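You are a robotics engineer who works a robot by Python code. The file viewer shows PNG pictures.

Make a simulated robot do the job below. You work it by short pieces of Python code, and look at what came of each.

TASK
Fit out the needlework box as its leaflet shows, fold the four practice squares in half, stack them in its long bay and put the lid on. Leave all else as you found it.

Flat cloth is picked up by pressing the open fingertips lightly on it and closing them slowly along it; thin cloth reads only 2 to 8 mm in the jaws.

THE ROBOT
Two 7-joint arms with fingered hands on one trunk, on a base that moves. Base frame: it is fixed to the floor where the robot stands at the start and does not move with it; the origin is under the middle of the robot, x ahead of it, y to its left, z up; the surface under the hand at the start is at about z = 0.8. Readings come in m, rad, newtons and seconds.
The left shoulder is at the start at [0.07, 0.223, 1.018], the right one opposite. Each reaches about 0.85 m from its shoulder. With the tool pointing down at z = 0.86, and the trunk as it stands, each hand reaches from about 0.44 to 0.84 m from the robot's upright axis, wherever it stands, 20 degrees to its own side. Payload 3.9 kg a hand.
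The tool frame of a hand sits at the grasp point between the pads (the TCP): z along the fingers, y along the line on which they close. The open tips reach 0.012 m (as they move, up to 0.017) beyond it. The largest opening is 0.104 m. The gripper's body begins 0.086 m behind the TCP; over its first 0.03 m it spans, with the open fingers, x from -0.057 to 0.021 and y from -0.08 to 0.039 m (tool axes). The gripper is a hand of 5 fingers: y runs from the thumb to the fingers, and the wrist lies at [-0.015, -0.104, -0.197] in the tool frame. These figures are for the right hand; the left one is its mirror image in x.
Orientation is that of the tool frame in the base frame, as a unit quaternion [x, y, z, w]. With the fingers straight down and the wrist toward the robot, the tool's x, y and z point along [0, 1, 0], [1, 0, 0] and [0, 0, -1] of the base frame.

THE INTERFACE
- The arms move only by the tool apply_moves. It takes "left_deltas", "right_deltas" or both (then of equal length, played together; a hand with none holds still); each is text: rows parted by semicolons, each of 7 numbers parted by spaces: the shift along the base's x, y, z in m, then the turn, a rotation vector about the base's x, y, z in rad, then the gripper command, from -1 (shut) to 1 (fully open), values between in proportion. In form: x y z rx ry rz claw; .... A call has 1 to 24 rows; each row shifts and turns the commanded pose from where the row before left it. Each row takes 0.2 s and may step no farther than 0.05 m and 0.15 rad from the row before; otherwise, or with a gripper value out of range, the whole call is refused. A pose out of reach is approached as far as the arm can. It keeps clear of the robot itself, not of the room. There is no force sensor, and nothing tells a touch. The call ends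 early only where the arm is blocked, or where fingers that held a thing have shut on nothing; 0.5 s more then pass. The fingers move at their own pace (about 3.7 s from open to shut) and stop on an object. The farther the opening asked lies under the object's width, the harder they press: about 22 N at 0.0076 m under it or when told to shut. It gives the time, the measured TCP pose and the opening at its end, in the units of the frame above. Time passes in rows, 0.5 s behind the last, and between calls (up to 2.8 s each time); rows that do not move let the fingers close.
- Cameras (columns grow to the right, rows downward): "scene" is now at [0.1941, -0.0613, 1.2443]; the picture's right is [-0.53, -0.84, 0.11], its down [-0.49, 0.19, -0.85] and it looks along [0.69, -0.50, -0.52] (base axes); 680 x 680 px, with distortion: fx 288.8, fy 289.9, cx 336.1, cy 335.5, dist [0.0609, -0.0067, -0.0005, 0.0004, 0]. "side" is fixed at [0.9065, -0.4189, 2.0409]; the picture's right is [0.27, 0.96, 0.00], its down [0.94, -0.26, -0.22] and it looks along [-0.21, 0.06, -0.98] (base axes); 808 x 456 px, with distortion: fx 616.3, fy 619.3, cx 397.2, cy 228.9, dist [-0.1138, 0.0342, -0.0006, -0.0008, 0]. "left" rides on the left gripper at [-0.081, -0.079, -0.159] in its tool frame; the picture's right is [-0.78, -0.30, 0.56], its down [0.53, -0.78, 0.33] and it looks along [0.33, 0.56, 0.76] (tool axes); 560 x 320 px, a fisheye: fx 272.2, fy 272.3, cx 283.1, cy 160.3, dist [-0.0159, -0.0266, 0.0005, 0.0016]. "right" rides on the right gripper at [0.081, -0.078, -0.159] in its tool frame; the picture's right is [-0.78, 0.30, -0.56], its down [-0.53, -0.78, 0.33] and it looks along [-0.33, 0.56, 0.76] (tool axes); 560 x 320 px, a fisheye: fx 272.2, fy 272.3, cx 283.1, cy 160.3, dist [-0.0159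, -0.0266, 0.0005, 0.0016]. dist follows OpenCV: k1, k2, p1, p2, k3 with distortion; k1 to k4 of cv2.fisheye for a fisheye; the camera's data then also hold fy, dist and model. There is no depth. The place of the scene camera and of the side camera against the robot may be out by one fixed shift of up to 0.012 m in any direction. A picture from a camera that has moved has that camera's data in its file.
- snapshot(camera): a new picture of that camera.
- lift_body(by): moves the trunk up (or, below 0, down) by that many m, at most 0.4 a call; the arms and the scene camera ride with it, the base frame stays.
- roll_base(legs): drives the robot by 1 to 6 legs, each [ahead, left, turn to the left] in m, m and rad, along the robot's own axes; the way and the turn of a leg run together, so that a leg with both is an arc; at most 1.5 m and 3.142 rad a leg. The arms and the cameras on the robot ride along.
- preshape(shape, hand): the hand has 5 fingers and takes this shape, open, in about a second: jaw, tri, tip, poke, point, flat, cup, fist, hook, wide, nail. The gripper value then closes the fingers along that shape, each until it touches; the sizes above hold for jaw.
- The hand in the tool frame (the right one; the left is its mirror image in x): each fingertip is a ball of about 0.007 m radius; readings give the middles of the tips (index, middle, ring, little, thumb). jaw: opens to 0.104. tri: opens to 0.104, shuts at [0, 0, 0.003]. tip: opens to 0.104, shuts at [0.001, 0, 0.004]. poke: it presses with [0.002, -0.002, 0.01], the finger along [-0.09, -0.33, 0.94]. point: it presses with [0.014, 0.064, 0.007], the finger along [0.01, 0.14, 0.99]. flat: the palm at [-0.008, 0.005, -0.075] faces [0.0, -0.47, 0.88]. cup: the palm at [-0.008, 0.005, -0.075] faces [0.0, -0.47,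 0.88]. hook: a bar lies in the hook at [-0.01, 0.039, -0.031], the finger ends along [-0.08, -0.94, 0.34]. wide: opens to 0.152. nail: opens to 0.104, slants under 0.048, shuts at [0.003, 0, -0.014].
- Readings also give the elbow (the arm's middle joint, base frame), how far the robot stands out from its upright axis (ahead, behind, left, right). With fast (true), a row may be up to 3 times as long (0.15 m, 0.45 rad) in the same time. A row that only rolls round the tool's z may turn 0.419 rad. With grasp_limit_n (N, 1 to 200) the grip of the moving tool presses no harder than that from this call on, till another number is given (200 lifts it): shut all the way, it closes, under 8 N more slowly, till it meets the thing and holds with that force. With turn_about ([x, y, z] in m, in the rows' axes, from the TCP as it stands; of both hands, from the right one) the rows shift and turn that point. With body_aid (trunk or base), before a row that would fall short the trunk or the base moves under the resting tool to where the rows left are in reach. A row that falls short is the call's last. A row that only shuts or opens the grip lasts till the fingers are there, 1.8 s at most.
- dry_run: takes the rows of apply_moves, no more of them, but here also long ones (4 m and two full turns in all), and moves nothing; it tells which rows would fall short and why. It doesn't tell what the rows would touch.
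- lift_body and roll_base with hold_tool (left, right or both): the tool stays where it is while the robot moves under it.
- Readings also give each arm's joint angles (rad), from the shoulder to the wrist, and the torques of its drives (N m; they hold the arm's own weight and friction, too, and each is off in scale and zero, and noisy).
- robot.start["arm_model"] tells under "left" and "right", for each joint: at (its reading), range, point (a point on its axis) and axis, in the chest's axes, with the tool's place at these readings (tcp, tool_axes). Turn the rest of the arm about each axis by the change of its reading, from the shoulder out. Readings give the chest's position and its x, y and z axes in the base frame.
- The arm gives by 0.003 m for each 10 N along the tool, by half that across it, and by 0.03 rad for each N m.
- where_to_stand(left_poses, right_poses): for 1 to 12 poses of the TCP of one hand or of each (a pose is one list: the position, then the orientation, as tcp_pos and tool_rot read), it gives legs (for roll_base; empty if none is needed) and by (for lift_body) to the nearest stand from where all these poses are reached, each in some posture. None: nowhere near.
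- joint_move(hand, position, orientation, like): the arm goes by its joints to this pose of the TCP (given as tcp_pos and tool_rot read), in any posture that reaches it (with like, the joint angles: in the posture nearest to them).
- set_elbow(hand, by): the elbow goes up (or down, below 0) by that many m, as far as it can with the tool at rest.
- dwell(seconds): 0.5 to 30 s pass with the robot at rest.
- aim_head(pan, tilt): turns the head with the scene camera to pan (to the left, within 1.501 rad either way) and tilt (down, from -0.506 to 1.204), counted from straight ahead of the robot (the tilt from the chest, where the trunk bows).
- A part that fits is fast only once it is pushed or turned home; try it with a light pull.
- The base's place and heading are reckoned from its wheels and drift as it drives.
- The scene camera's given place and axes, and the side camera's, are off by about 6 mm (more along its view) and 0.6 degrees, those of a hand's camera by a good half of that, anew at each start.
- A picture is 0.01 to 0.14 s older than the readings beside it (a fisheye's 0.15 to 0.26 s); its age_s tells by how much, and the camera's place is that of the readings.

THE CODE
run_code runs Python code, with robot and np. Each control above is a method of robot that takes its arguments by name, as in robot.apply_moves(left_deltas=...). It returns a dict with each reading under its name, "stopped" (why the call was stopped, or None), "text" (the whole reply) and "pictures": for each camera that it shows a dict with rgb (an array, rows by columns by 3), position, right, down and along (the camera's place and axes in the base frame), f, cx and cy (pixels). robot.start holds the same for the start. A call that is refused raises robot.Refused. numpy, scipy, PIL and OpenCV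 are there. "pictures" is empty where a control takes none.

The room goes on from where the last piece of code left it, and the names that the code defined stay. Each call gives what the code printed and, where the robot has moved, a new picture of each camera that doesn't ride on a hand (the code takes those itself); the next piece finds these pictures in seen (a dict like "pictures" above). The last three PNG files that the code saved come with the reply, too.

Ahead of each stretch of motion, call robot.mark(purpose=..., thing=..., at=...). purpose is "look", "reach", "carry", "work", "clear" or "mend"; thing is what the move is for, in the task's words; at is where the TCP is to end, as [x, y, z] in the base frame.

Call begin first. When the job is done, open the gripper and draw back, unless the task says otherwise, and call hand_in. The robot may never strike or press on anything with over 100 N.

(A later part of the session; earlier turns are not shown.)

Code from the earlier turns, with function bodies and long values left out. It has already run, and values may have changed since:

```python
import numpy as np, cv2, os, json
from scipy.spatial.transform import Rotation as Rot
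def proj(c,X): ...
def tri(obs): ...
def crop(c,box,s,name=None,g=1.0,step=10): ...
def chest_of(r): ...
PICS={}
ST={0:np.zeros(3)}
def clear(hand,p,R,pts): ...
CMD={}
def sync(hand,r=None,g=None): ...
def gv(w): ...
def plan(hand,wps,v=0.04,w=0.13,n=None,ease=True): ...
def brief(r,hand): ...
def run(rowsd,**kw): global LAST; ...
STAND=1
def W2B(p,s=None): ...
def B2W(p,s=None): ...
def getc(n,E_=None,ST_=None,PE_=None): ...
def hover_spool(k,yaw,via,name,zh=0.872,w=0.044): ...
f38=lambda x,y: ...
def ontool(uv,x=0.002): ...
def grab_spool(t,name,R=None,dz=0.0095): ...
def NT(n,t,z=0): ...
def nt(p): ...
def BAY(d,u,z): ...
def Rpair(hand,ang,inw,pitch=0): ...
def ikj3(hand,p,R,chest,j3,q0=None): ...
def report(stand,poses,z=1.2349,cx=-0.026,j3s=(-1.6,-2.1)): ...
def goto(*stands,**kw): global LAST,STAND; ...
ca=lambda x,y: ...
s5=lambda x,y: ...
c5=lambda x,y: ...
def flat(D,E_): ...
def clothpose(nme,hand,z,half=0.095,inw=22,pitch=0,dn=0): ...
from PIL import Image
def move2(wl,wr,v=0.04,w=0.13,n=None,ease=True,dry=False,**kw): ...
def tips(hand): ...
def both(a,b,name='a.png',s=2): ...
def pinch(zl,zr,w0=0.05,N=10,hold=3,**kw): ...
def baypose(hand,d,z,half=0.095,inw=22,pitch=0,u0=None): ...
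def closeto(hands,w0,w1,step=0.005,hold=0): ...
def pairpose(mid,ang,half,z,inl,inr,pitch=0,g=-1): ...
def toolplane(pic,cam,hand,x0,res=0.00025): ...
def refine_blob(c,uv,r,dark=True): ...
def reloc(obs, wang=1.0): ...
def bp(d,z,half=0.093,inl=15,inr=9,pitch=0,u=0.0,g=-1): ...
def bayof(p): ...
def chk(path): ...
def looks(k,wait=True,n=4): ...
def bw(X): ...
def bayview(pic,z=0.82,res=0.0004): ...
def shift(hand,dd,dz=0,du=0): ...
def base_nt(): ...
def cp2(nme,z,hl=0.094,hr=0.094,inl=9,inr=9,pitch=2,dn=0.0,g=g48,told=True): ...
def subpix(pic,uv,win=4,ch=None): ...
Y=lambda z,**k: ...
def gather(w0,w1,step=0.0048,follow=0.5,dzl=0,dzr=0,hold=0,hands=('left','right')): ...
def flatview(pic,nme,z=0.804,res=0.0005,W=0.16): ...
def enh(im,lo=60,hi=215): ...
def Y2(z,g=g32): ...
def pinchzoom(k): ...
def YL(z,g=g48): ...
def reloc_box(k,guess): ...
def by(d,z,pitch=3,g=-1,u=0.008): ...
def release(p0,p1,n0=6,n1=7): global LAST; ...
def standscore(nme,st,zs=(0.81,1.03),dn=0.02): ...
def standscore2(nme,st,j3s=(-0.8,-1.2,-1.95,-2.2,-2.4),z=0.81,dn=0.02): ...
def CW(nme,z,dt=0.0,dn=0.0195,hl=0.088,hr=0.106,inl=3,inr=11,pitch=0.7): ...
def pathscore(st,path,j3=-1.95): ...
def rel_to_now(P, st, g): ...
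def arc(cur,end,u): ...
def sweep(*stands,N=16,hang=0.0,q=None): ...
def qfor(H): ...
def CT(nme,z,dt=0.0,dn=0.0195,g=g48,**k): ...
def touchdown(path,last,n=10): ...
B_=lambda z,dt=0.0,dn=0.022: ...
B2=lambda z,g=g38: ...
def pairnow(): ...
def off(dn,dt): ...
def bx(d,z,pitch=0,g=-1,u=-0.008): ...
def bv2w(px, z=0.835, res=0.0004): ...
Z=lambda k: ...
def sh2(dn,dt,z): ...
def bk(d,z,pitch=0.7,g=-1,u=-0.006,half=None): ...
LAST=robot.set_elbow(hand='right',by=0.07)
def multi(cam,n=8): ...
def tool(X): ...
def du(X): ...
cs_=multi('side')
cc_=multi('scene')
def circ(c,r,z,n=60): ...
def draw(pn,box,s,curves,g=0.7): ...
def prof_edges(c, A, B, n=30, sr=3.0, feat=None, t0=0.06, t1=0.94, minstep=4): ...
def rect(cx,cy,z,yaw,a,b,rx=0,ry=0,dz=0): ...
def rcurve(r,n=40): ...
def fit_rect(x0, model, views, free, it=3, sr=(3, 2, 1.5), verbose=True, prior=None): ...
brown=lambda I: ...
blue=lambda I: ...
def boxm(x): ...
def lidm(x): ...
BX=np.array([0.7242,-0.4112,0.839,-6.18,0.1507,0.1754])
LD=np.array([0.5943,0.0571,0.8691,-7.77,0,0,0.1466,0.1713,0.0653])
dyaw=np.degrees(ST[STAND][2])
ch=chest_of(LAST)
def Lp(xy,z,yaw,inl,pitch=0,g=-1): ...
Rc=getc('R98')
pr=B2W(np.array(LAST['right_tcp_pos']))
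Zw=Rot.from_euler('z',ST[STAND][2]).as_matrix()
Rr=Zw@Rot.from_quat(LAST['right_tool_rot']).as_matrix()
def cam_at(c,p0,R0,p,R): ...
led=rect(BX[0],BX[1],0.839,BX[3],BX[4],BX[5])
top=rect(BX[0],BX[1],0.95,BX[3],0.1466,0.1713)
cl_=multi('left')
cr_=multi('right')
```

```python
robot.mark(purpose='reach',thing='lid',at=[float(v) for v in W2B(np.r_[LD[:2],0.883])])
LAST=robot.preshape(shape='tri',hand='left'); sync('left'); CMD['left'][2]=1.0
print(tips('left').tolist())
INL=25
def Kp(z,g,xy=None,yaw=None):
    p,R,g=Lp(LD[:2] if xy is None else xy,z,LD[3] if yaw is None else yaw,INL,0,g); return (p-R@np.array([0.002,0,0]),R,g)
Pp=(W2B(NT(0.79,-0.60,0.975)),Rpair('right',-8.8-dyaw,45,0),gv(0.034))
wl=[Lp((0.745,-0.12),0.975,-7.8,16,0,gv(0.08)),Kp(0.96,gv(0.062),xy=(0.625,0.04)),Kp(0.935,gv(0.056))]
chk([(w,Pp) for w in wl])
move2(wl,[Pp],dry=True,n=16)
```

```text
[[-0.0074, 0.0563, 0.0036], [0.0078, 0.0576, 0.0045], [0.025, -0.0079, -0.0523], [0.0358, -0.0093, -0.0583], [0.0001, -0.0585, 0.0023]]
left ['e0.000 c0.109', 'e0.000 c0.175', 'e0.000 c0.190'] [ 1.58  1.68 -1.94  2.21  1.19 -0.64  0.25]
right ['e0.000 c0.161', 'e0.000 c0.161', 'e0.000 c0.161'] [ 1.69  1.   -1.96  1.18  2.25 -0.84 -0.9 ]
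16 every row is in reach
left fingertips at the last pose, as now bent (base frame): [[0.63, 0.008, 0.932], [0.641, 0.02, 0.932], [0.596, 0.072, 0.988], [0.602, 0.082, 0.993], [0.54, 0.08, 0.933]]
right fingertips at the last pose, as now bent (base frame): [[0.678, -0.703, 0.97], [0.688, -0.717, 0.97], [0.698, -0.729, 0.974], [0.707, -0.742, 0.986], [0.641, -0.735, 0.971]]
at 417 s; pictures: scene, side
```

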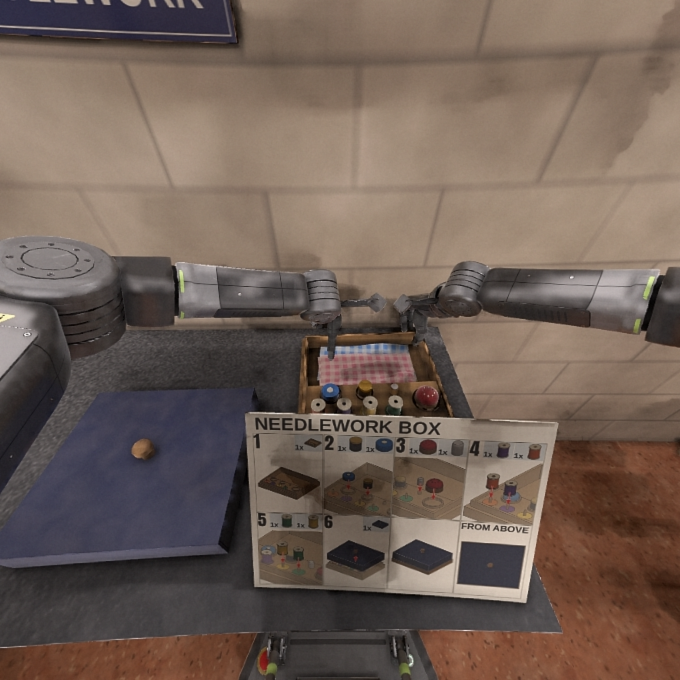

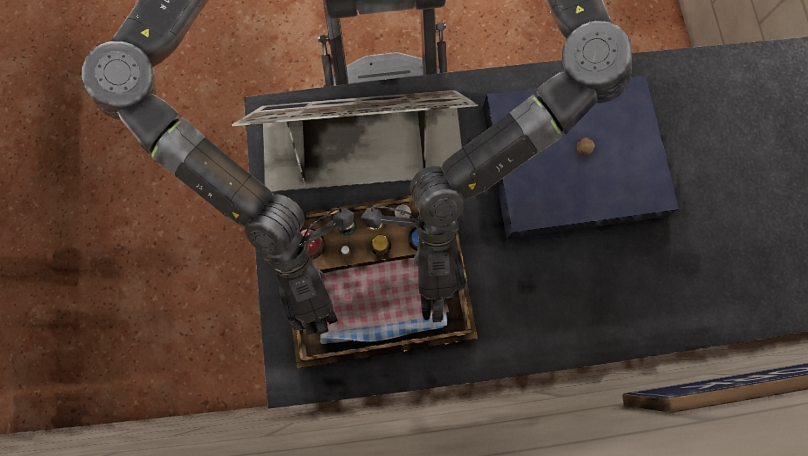

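```python
def Kp(z,g,xy=None,yaw=None): return Lp(LD[:2] if xy is None else xy,z,LD[3] if yaw is None else yaw,INL,0,g)
wl=[Lp((0.745,-0.12),0.975,-7.8,16,0,gv(0.08)),Kp(0.96,gv(0.062),xy=(0.625,0.04)),Kp(0.93,gv(0.054))]
move2(wl,[Pp],n=16)
looks(99); print(tips('left').tolist())
```

```text
left t421.0 stop None tcp [0.5907 0.0477 0.9302] err mm [ 1.3 -0.3  0.2] rot err deg [-0.1  -0.05  0.31] open 0.0536 elb [0.289, 0.301, 1.219] q [ 1.79  1.68 -2.17  2.19  1.17 -0.63  0.24]
right t421.0 stop None tcp [ 0.6623 -0.7209  0.9737] err mm [ 0.1  0.2 -1.3] rot err deg [ 0.2  -0.11 -0.15] open 0.034 elb [0.286, -0.76, 1.217] q [ 1.5   1.02 -1.66  1.18  2.06 -0.92 -0.83]
[[-0.0073, 0.0333, 0.0043], [0.0094, 0.0339, 0.0038], [0.0255, -0.0071, -0.055], [0.0356, -0.0079, -0.0622], [0.0, -0.0352, 0.0032]]
at 422 s; pictures: scene, side, a.png
```

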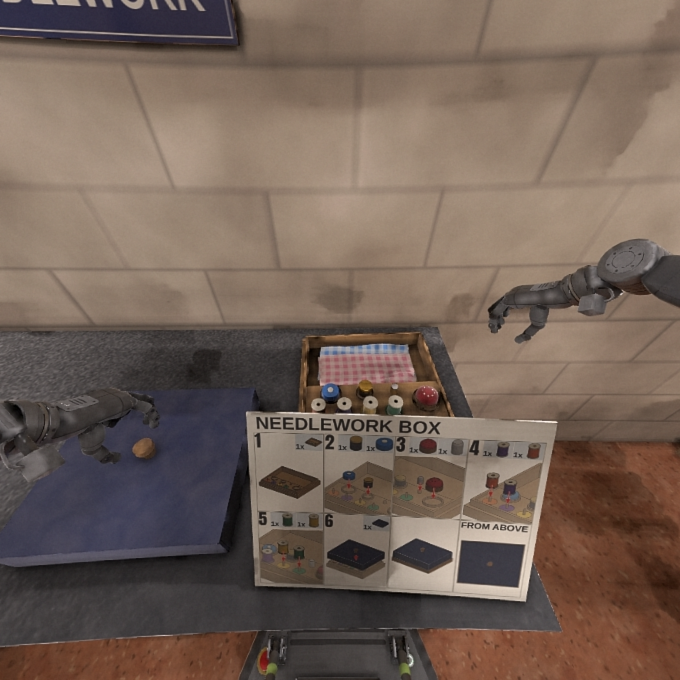

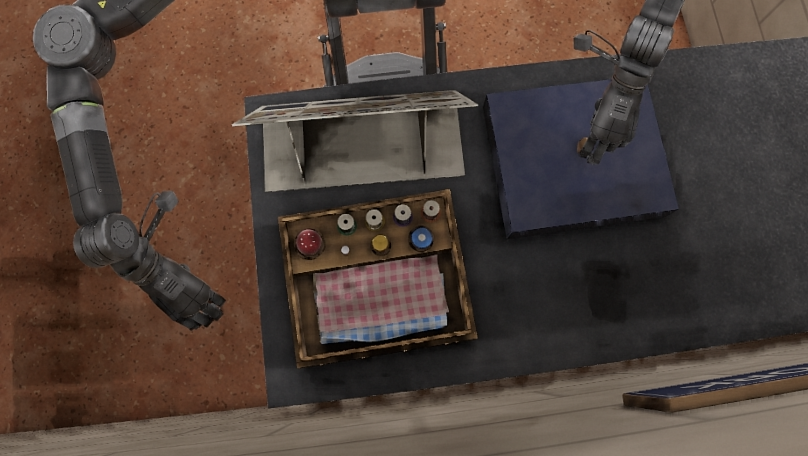

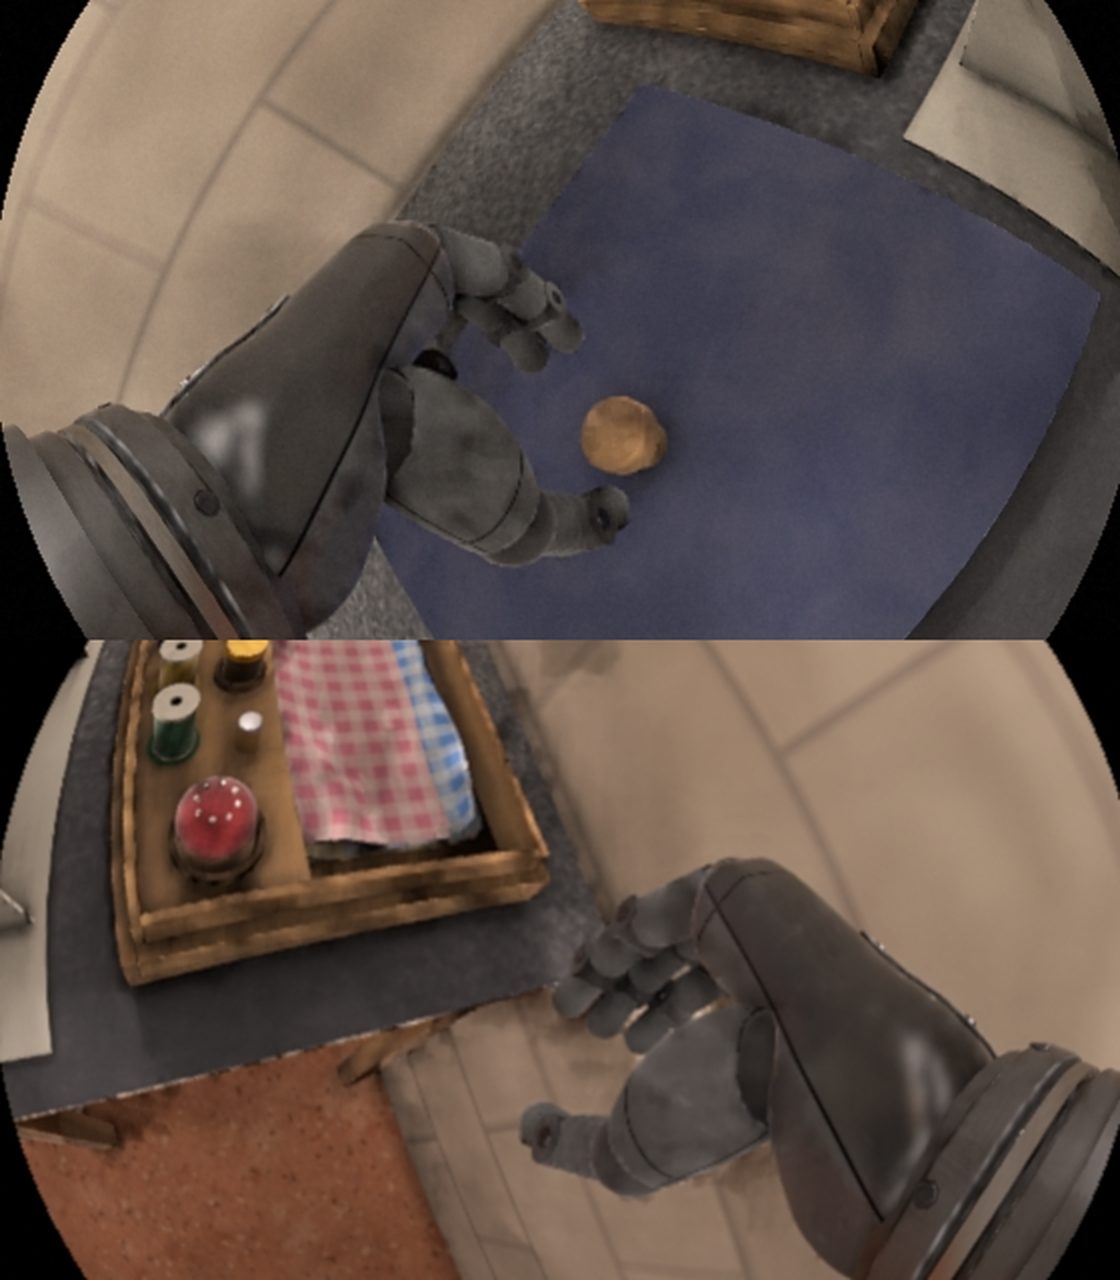

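```python
for pn,cam in(('L99','left'),('R99','right'),('S99','side'),('C99','scene')): PICS[pn]['c']['rgb']=multi(cam,6)['rgb']
cu=[(circ(LD[:2],0.0155,0.9006),(0,255,0)),(circ(LD[:2],0.0155,0.889),(255,255,0)),(circ(LD[:2],0.011,0.869),(255,0,0))]
Image.fromarray(draw('L99',(280,185,350,250),12,cu)).save('a.png')
M=lidm(LD); Image.fromarray(draw('L99',(160,0,560,320),3,[(rcurve(M['top']),(0,255,0)),(rcurve(boxm(BX)['bot']),(255,0,0))])).save('b.png')
B_=boxm(BX); lip=rect(BX[0],BX[1],0.859,BX[3],0.1385,0.165)
Image.fromarray(draw('R99',(40,0,300,190),5,[(rcurve(B_['led']),(255,255,0)),(rcurve(B_['bot']),(255,0,0)),(rcurve(lip),(0,255,0))])).save('c.png')
x=fit_rect(LD,lidm,[(getc('L99'),[('top','R',blue,.03,.97),('top','F',blue,.68,.97),('top','N',blue,.03,.35),('top','L',blue,.55,.62)])],[0,1,3],sr=(5,3,1.5))
x=fit_rect(LD,lidm,[(getc('L99'),[('top','R',blue,.03,.97),('top','F',blue,.68,.97),('top','N',blue,.03,.35),('top','L',blue,.55,.62)])],[0,1,2,3],sr=(5,3,1.5))
```

```text
[0.595, 0.059, 0.8691, -7.7607, 0.0, 0.0, 0.1466, 0.1713, 0.0653]
    [(0, 'topR', 30, -0.02, 0.08), (0, 'topF', 26, -1.14, 0.2), (0, 'topN', 30, -0.22, 0.15), (0, 'topL', 3, -1.38, 0.0)]
[0.5947, 0.058, 0.8673, -7.7405, 0.0, 0.0, 0.1466, 0.1713, 0.0653]
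    [(0, 'topR', 30, 0.01, 0.1), (0, 'topF', 30, -0.05, 0.25), (0, 'topN', 30, -0.0, 0.1), (0, 'topL', 12, -0.01, 0.1)]
at 422 s; pictures: a.png, b.png, c.png
```

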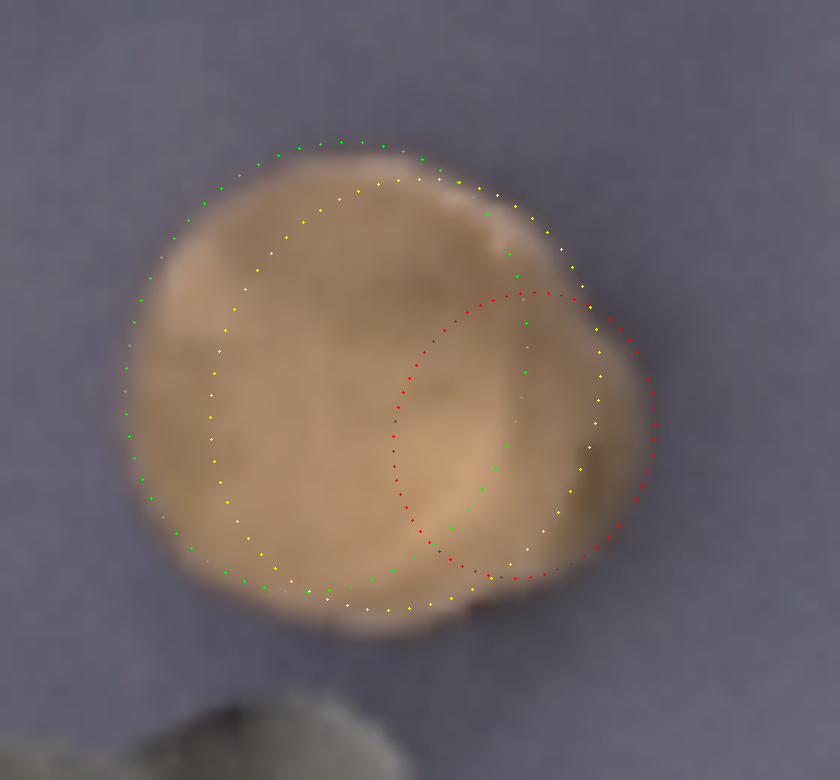

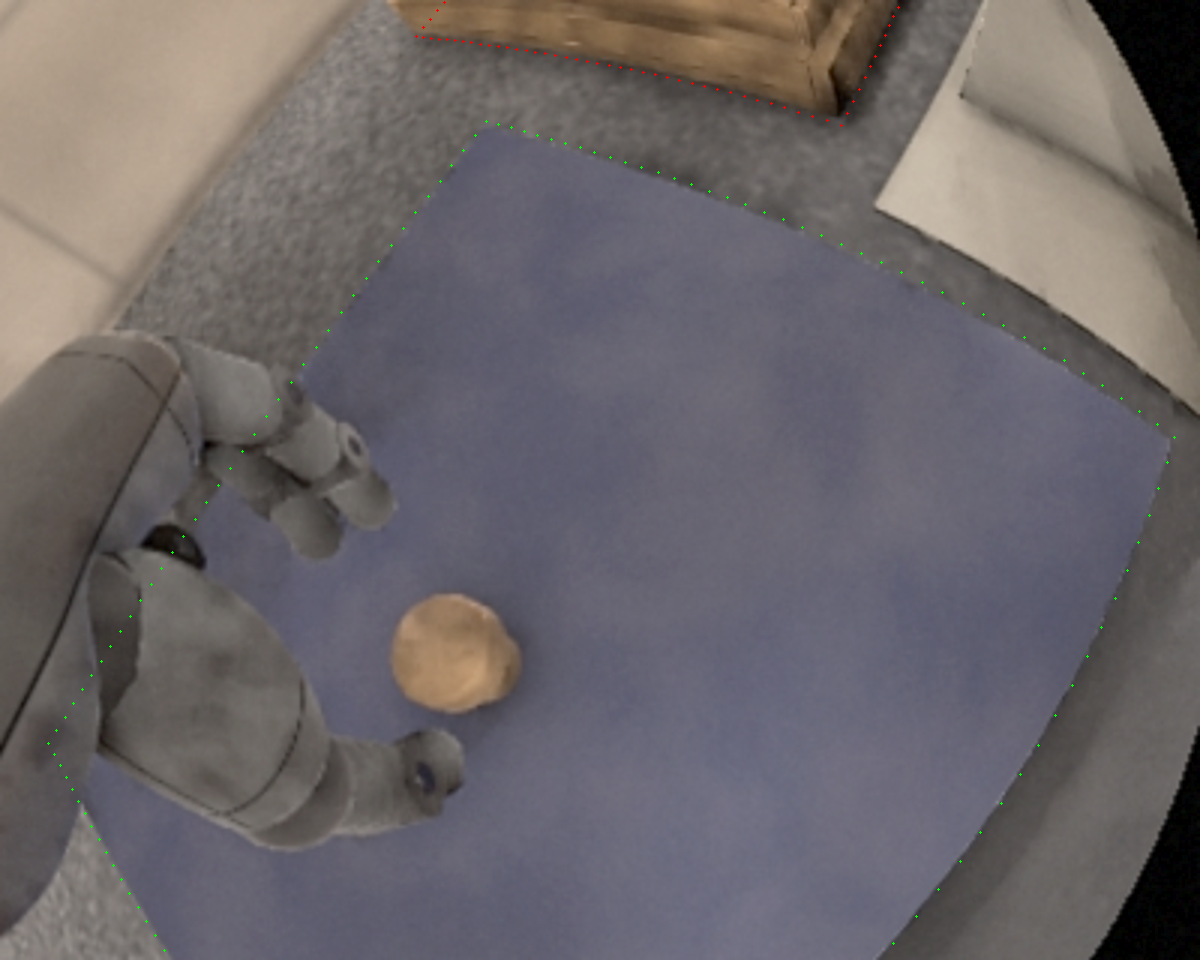

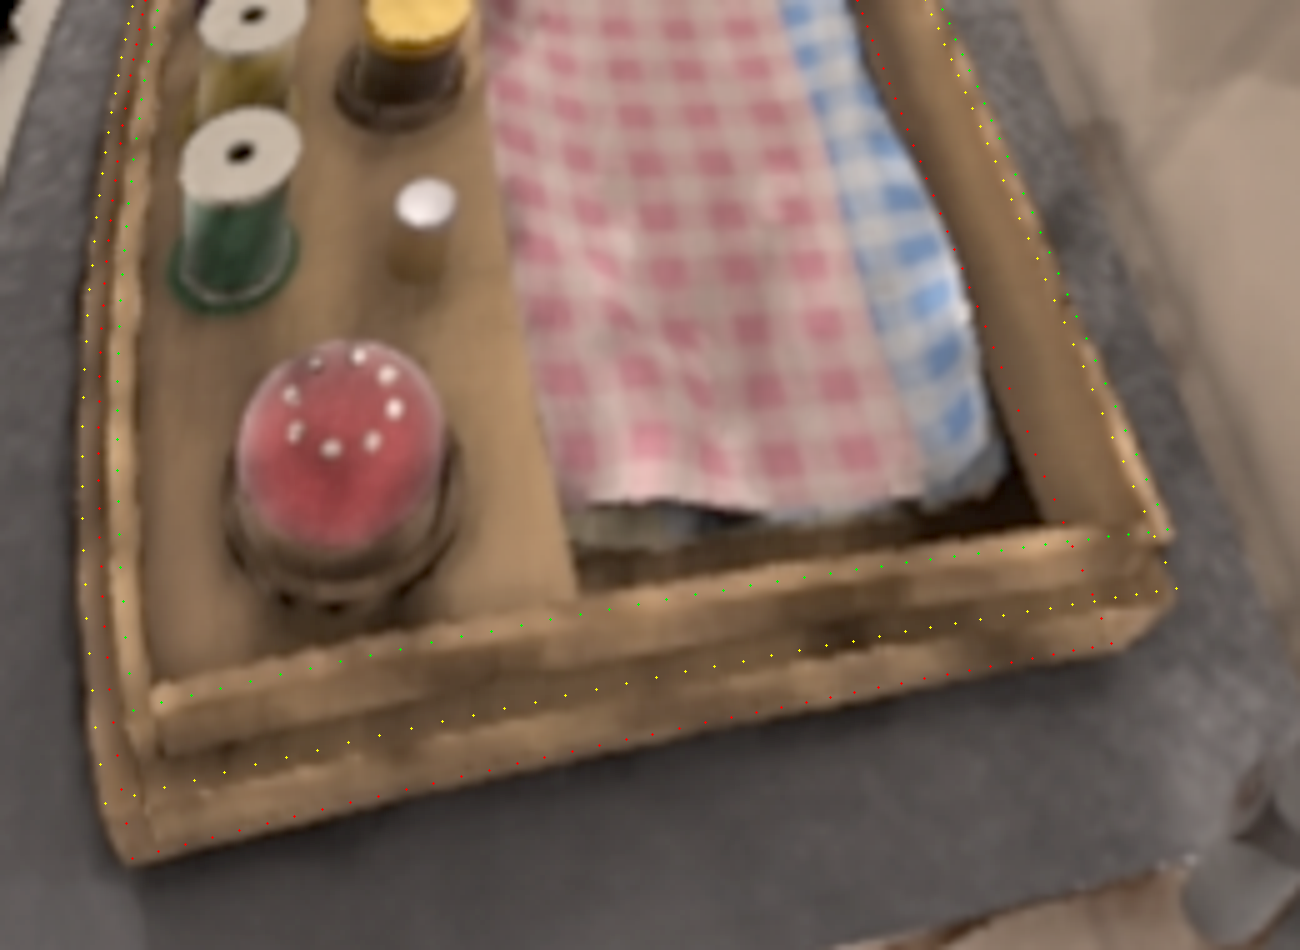

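```python
KXY=np.array([0.5942,0.058])
a,e=plan('left',[Kp(0.8818,gv(0.044),xy=KXY)],n=6)
rows=np.vstack([a,[np.r_[np.zeros(6),gv(w)] for w in(0.036,0.028,0.02,0.01)],[np.r_[np.zeros(6),-1]]*3])
ok=run({'left':rows}); CMD['left']=[e[0],e[1],-1]; brief(LAST,'left'); print(tips('left').tolist(),LAST['left_joint torques'])
looks(100)
Image.fromarray(np.hstack([crop(PICS['L100']['c'],(235,160,335,260),7,g=0.7,step=0),crop(PICS['C100']['c'],(100,410,180,490),7,g=0.7,step=0)[:700] if False else cv2.resize(crop(PICS['C100']['c'],(100,410,180,490),7,g=0.7,step=0),(700,700))])).save('b.png')
x=fit_rect(np.r_[0.5947,0.058,0.8673,LD[3:]],lidm,[(getc('L100'),[('top','R',blue,.03,.97),('top','F',blue,.68,.97),('top','N',blue,.03,.25)])],[0,1,2,3],sr=(6,3,1.5))
```

```text
left t425.9 stop None tcp [0.5899 0.049  0.8817] err mm [ 0.5  0.1 -0.1] rot err deg [-0.15 -0.21  0.31] open 0.022 elb [0.312, 0.297, 1.222] q [ 1.69  1.6  -2.26  2.12  0.98 -0.46  0.4 ]
[[-0.0081, 0.017, 0.003], [0.0094, 0.0167, 0.0026], [0.0246, -0.005, -0.0653], [0.0371, -0.0064, -0.0702], [0.0008, -0.0136, 0.0022]] [7.44, -0.46, 7.68, 2.47, 0.01, 0.89, -0.01]
[0.5935, 0.0566, 0.8677, -6.6454, 0.0, 0.0, 0.1466, 0.1713, 0.0653]
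    [(0, 'topR', 29, -0.01, 0.13), (0, 'topF', 30, 0.04, 0.15), (0, 'topN', 20, 0.08, 0.3)]
at 426 s; pictures: scene, side, a.png, b.png
```

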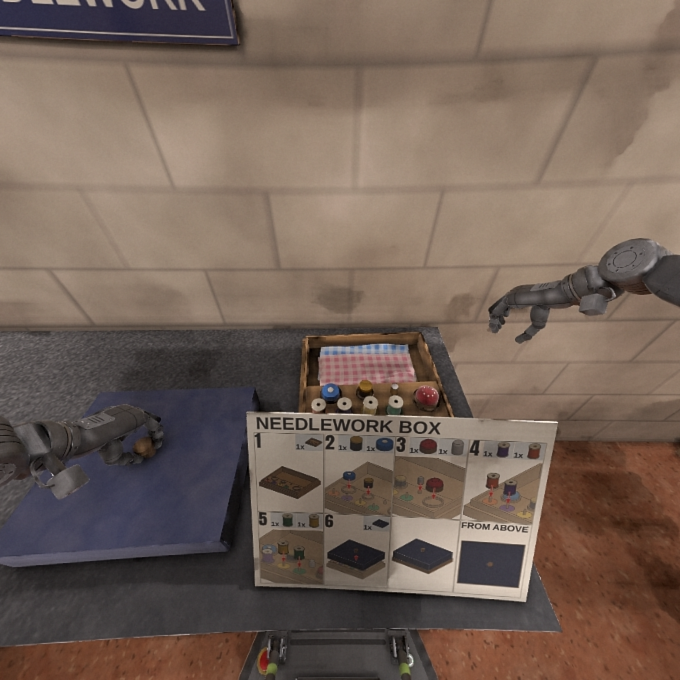

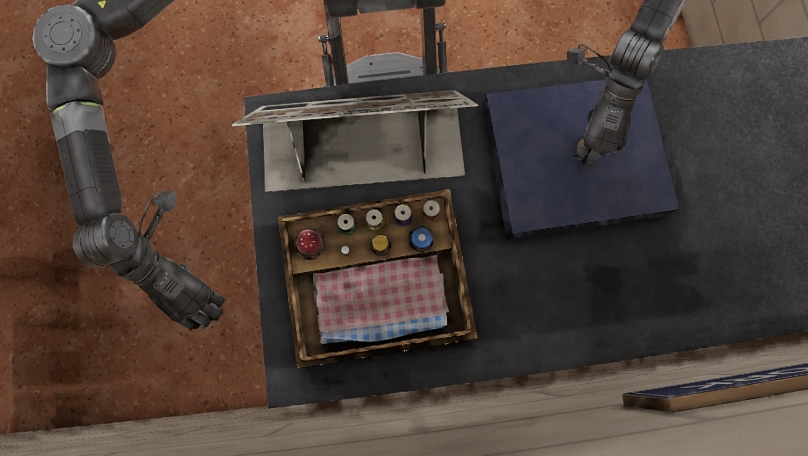

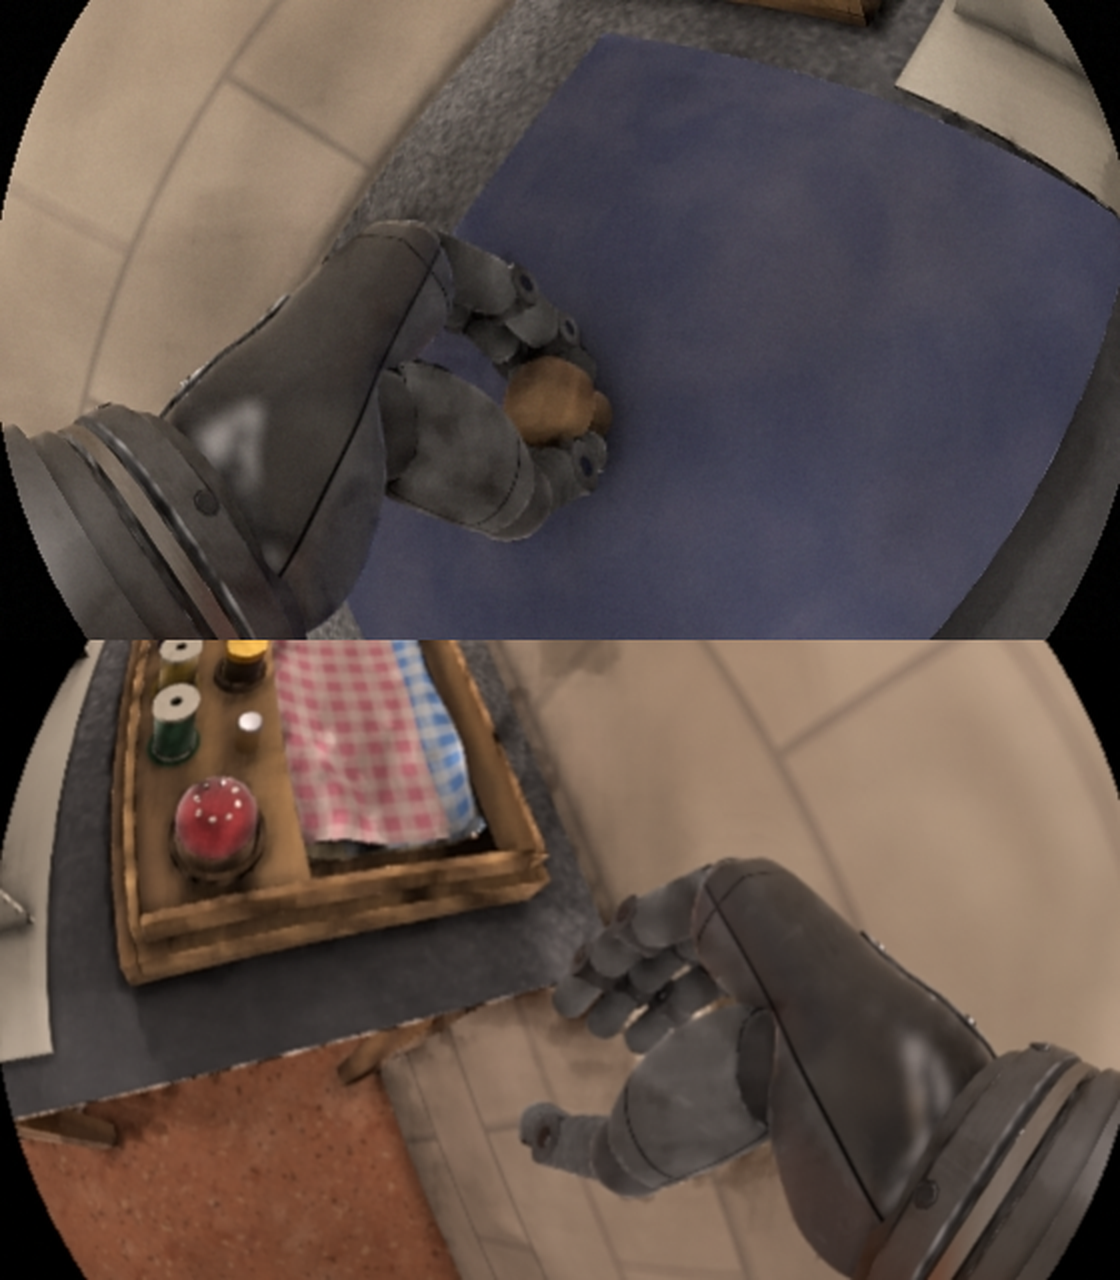

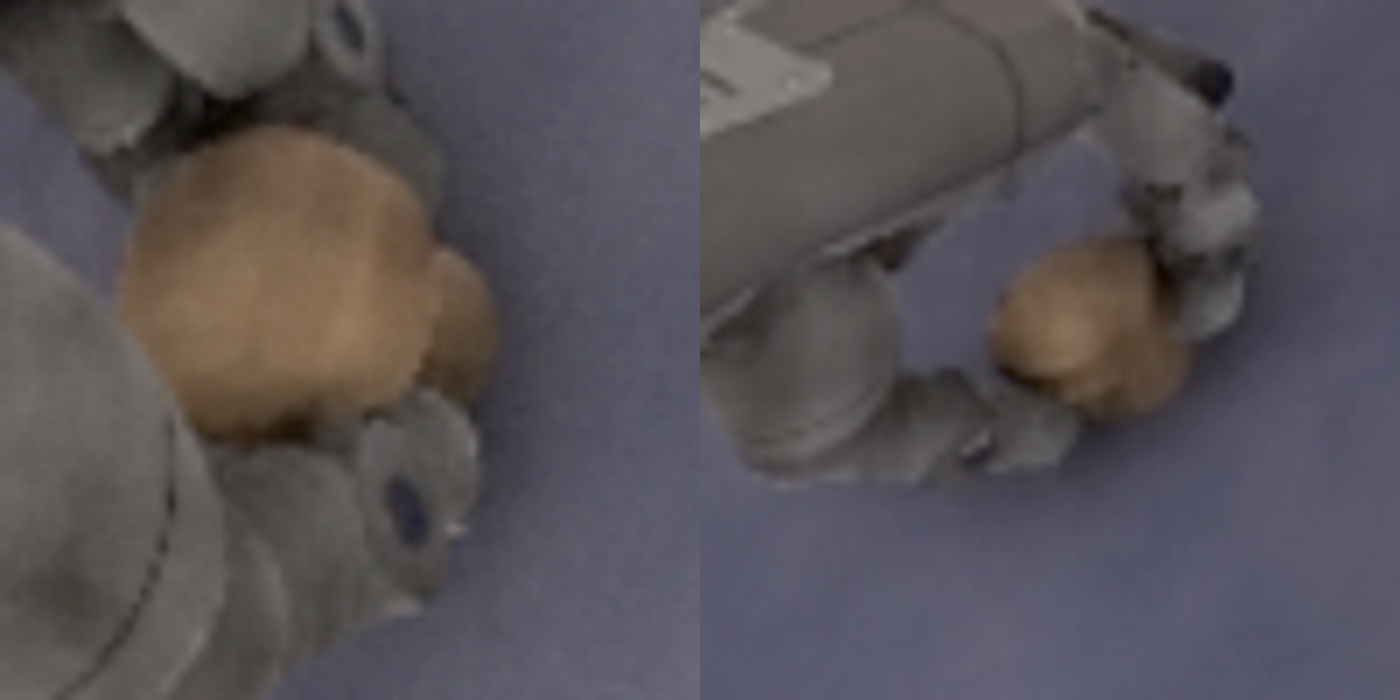

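```python
robot.mark(purpose='carry',thing='lid',at=[float(v) for v in W2B(np.r_[BX[:2],0.918])])
def toolw(hand='left'):
    Zw=Rot.from_euler('z',ST[STAND][2]).as_matrix(); return B2W(np.array(LAST[hand+'_tcp_pos'])),Zw@Rot.from_quat(LAST[hand+'_tool_rot']).as_matrix()
def lidR(x): return Rot.from_euler('z',x[3],degrees=True).as_matrix()@Rot.from_rotvec(np.radians([x[4],x[5],0])).as_matrix()
def setrel(x):
    global REL
    p,R=toolw(); REL=(R.T@(x[:3]-p),R.T@lidR(x))
def lidpred(p=None,R=None):
    if p is None: p,R=toolw()
    c=p+R@REL[0]; M=R@REL[1]; yaw=np.arctan2(M[1,0]-M[0,1],M[0,0]+M[1,1]); rv=np.degrees(Rot.from_matrix(Rot.from_euler('z',-yaw).as_matrix()@M).as_rotvec())
    return np.r_[c,np.degrees(yaw),rv[0],rv[1],LD[6:]]
xg=x.copy(); setrel(xg); print(REL[0],lidpred())
a,e=plan('left',[Kp(0.89,-1,xy=KXY),Kp(0.94,-1,xy=KXY+np.array([0.012,0]))],n=8)
ok=run({'left':a}); CMD['left']=e; brief(LAST,'left'); print(tips('left').tolist(),LAST['left_joint torques'])
looks(101)
x0=lidpred(); M=lidm(x0); cu=[(rcurve(M['top']),(0,255,0)),(rcurve(M['bot']),(255,0,0))]
Image.fromarray(draw('L101',(160,0,560,320),3,cu)).save('a.png')
Image.fromarray(np.hstack([draw('C101',(0,350,260,600),3,cu),draw('S101',(470,20,720,270),3,cu)])).save('b.png')
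```

```text
[-0.0021 -0.0004  0.0142] [ 0.5935  0.0566  0.8677 -6.6454  0.     -0.      0.1466  0.1713  0.0653]
left t429.2 stop None tcp [0.6024 0.0485 0.9402] err mm [1.  0.  0.2] rot err deg [-0.1  -0.05  0.31] open 0.022 elb [0.296, 0.3, 1.222] q [ 1.76  1.65 -2.09  2.16  1.23 -0.65  0.22]
[[-0.0071, 0.016, 0.0036], [0.0087, 0.0156, 0.0025], [0.0255, -0.004, -0.0646], [0.0371, -0.0064, -0.0702], [-0.0001, -0.0123, 0.0008]] [7.19, -2.07, 8.53, 1.54, -0.06, 1.23, 0.04]
at 430 s; pictures: scene, side, a.png, b.png
```

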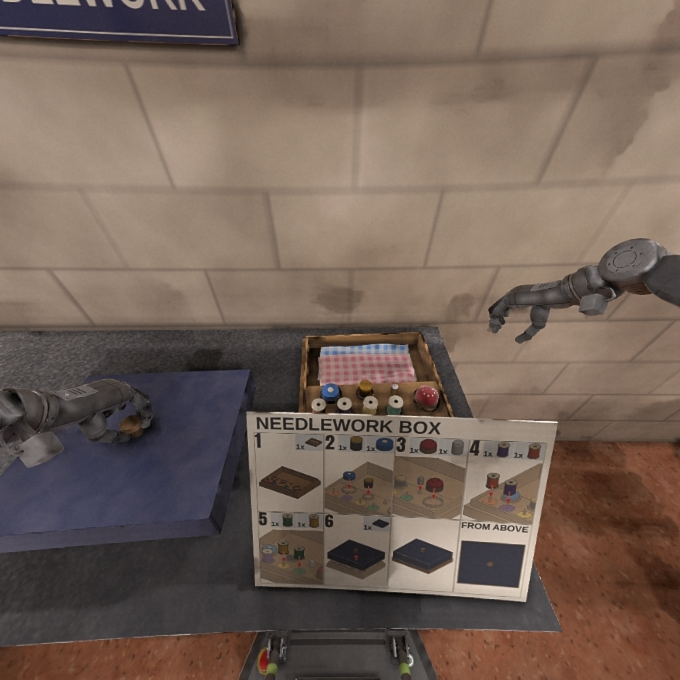

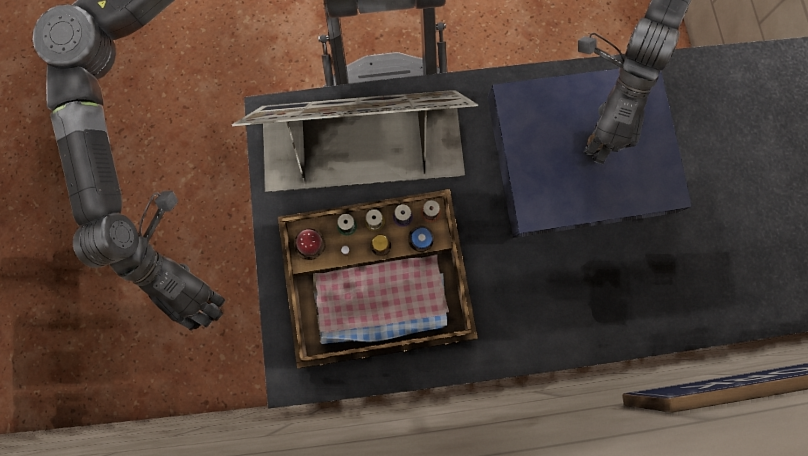

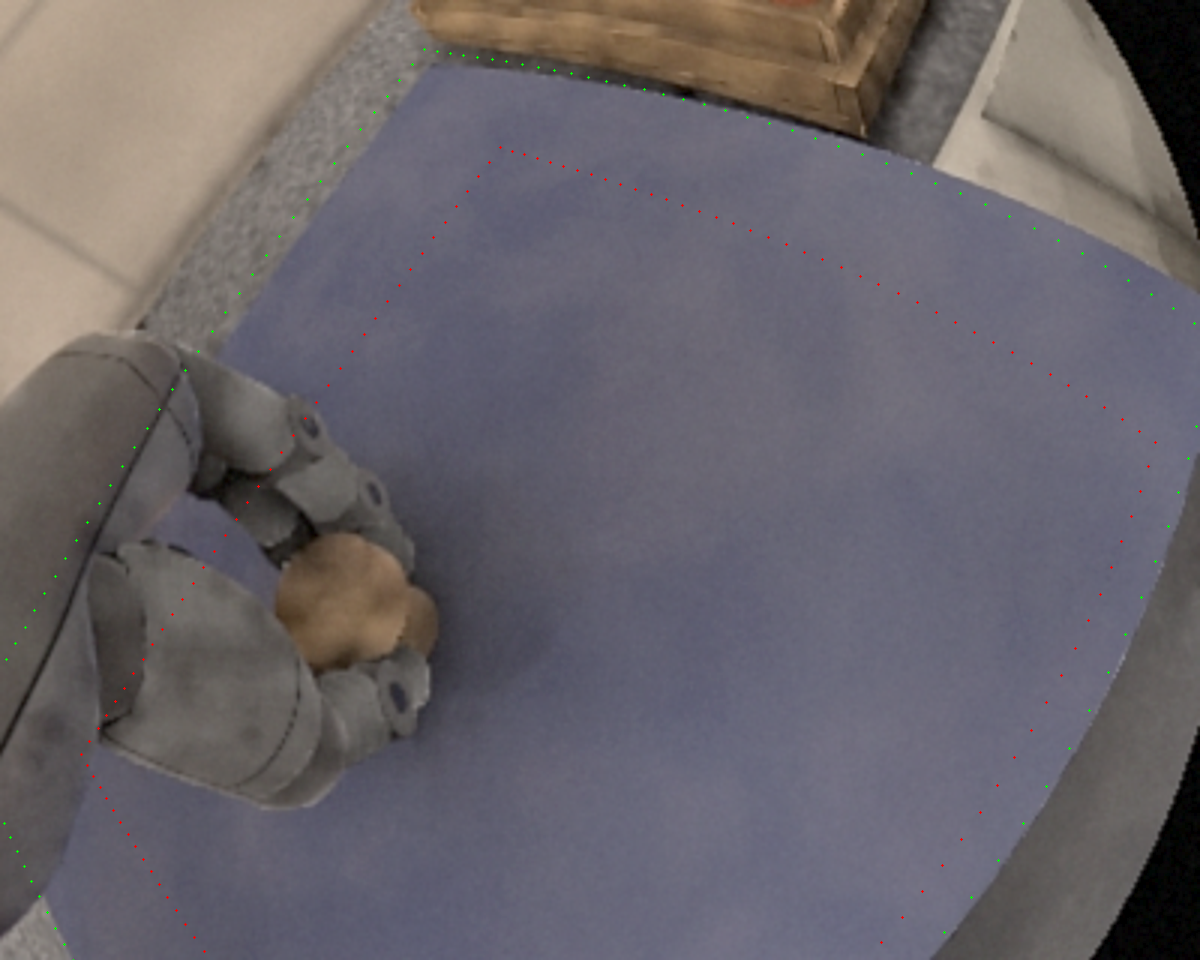

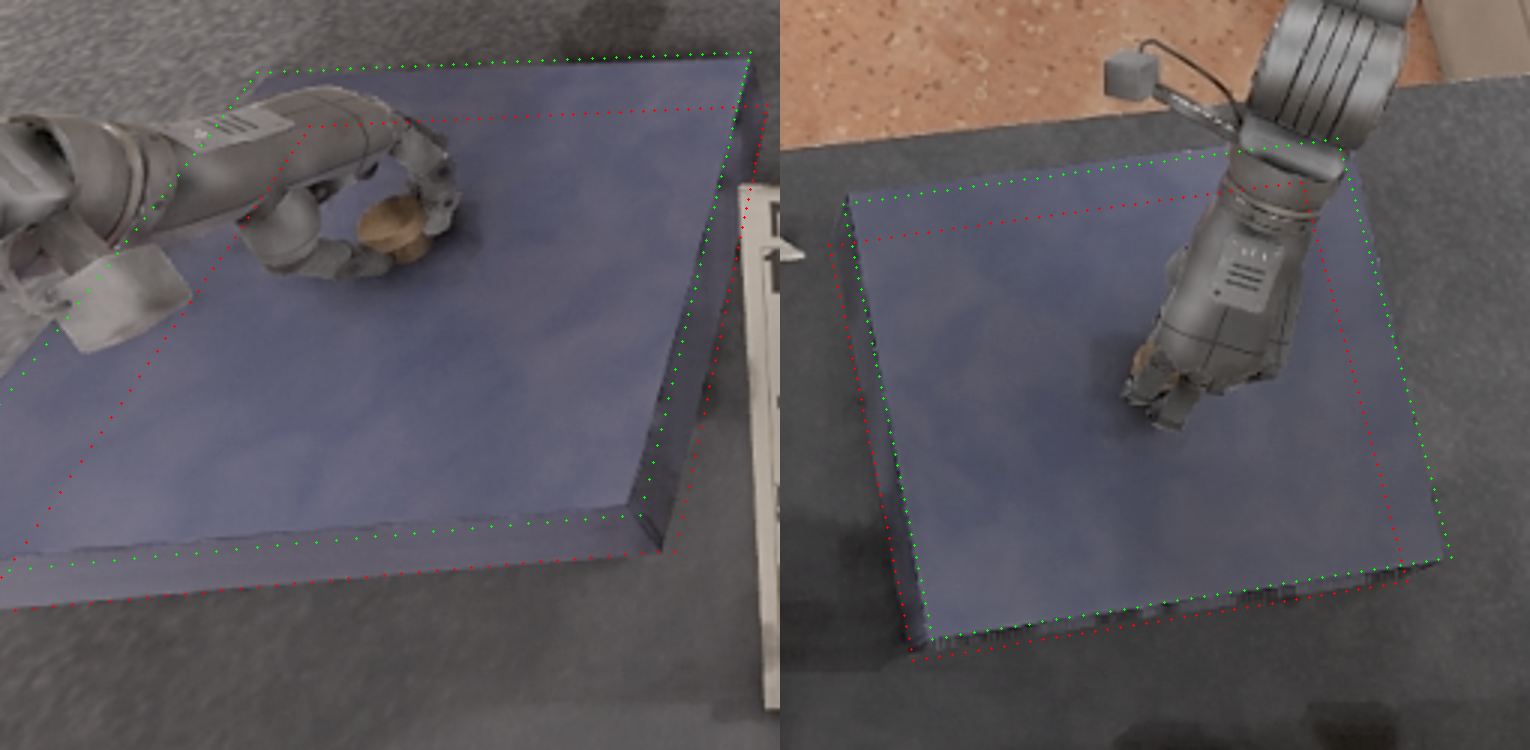

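```python
x0=lidpred(); x0[5]=4; x0[4]=0.5; x0[2]+=0.001
Ledges=[('top','R',blue,.03,.97),('top','F',blue,.68,.97),('top','N',blue,.03,.28)]
views=[(getc('L101'),Ledges),(getc('S101'),[('top','N',blue,.03,.68),('top','L',blue,.15,.97),('top','F',None,.05,.95),('top','R',None,.1,.9)]),(getc('C101'),[('top','F',blue,.05,.95),('top','R',None,.1,.9),('top','N',None,.05,.7),('bot','N',blue,.05,.7)])]
x=fit_rect(x0,lidm,views,[0,1,2,3,4,5],it=4,sr=(4,3,2,1.5))
x2=fit_rect(x,lidm,views[1:],[0,1,2,3,4,5],it=2,sr=(2,1.5))
M=lidm(x); cu=[(rcurve(M['top']),(0,255,0)),(rcurve(M['bot']),(255,0,0))]
Image.fromarray(draw('L101',(160,0,560,320),3,cu)).save('a.png')
Image.fromarray(np.hstack([draw('C101',(0,350,260,600),3,cu),draw('S101',(470,20,720,270),3,cu)])).save('b.png')
print(lidpred())
```

```text
[0.6063, 0.0568, 0.9288, -6.9322, -0.0262, 4.378, 0.1466, 0.1713, 0.0653]
    [(0, 'topR', 24, -0.18, 0.17), (0, 'topF', 30, -0.08, 0.11), (0, 'topN', 17, -0.18, 0.1), (1, 'topN', 30, 0.22, 0.1), (1, 'topL', 30, -0.31, 0.1), (1, 'topF', 30, -0.5, 0.15), (1, 'topR', 30, 0.2, 0.2), (2, 'topF', 30, 0.3, 0.1), (2, 'topR', 30, -0.2, 0.1), (2, 'topN', 30, -0.11, 0.3), (2, 'botN', 30, -0.01, 0.2)]
[0.606, 0.0562, 0.93, -6.9954, -0.2933, 4.2959, 0.1466, 0.1713, 0.0653]
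    [(0, 'topN', 30, -0.2, 0.1), (0, 'topL', 30, -0.1, 0.1), (0, 'topF', 30, -0.3, 0.2), (0, 'topR', 30, 0.15, 0.15), (1, 'topF', 30, -0.0, 0.1), (1, 'topR', 30, -0.2, 0.1), (1, 'topN', 30, -0.09, 0.3), (1, 'botN', 30, 0.01, 0.2)]
[ 0.6053  0.056   0.9256 -6.6455  0.0242  0.1602  0.1466  0.1713  0.0653]
at 430 s; pictures: a.png, b.png
```

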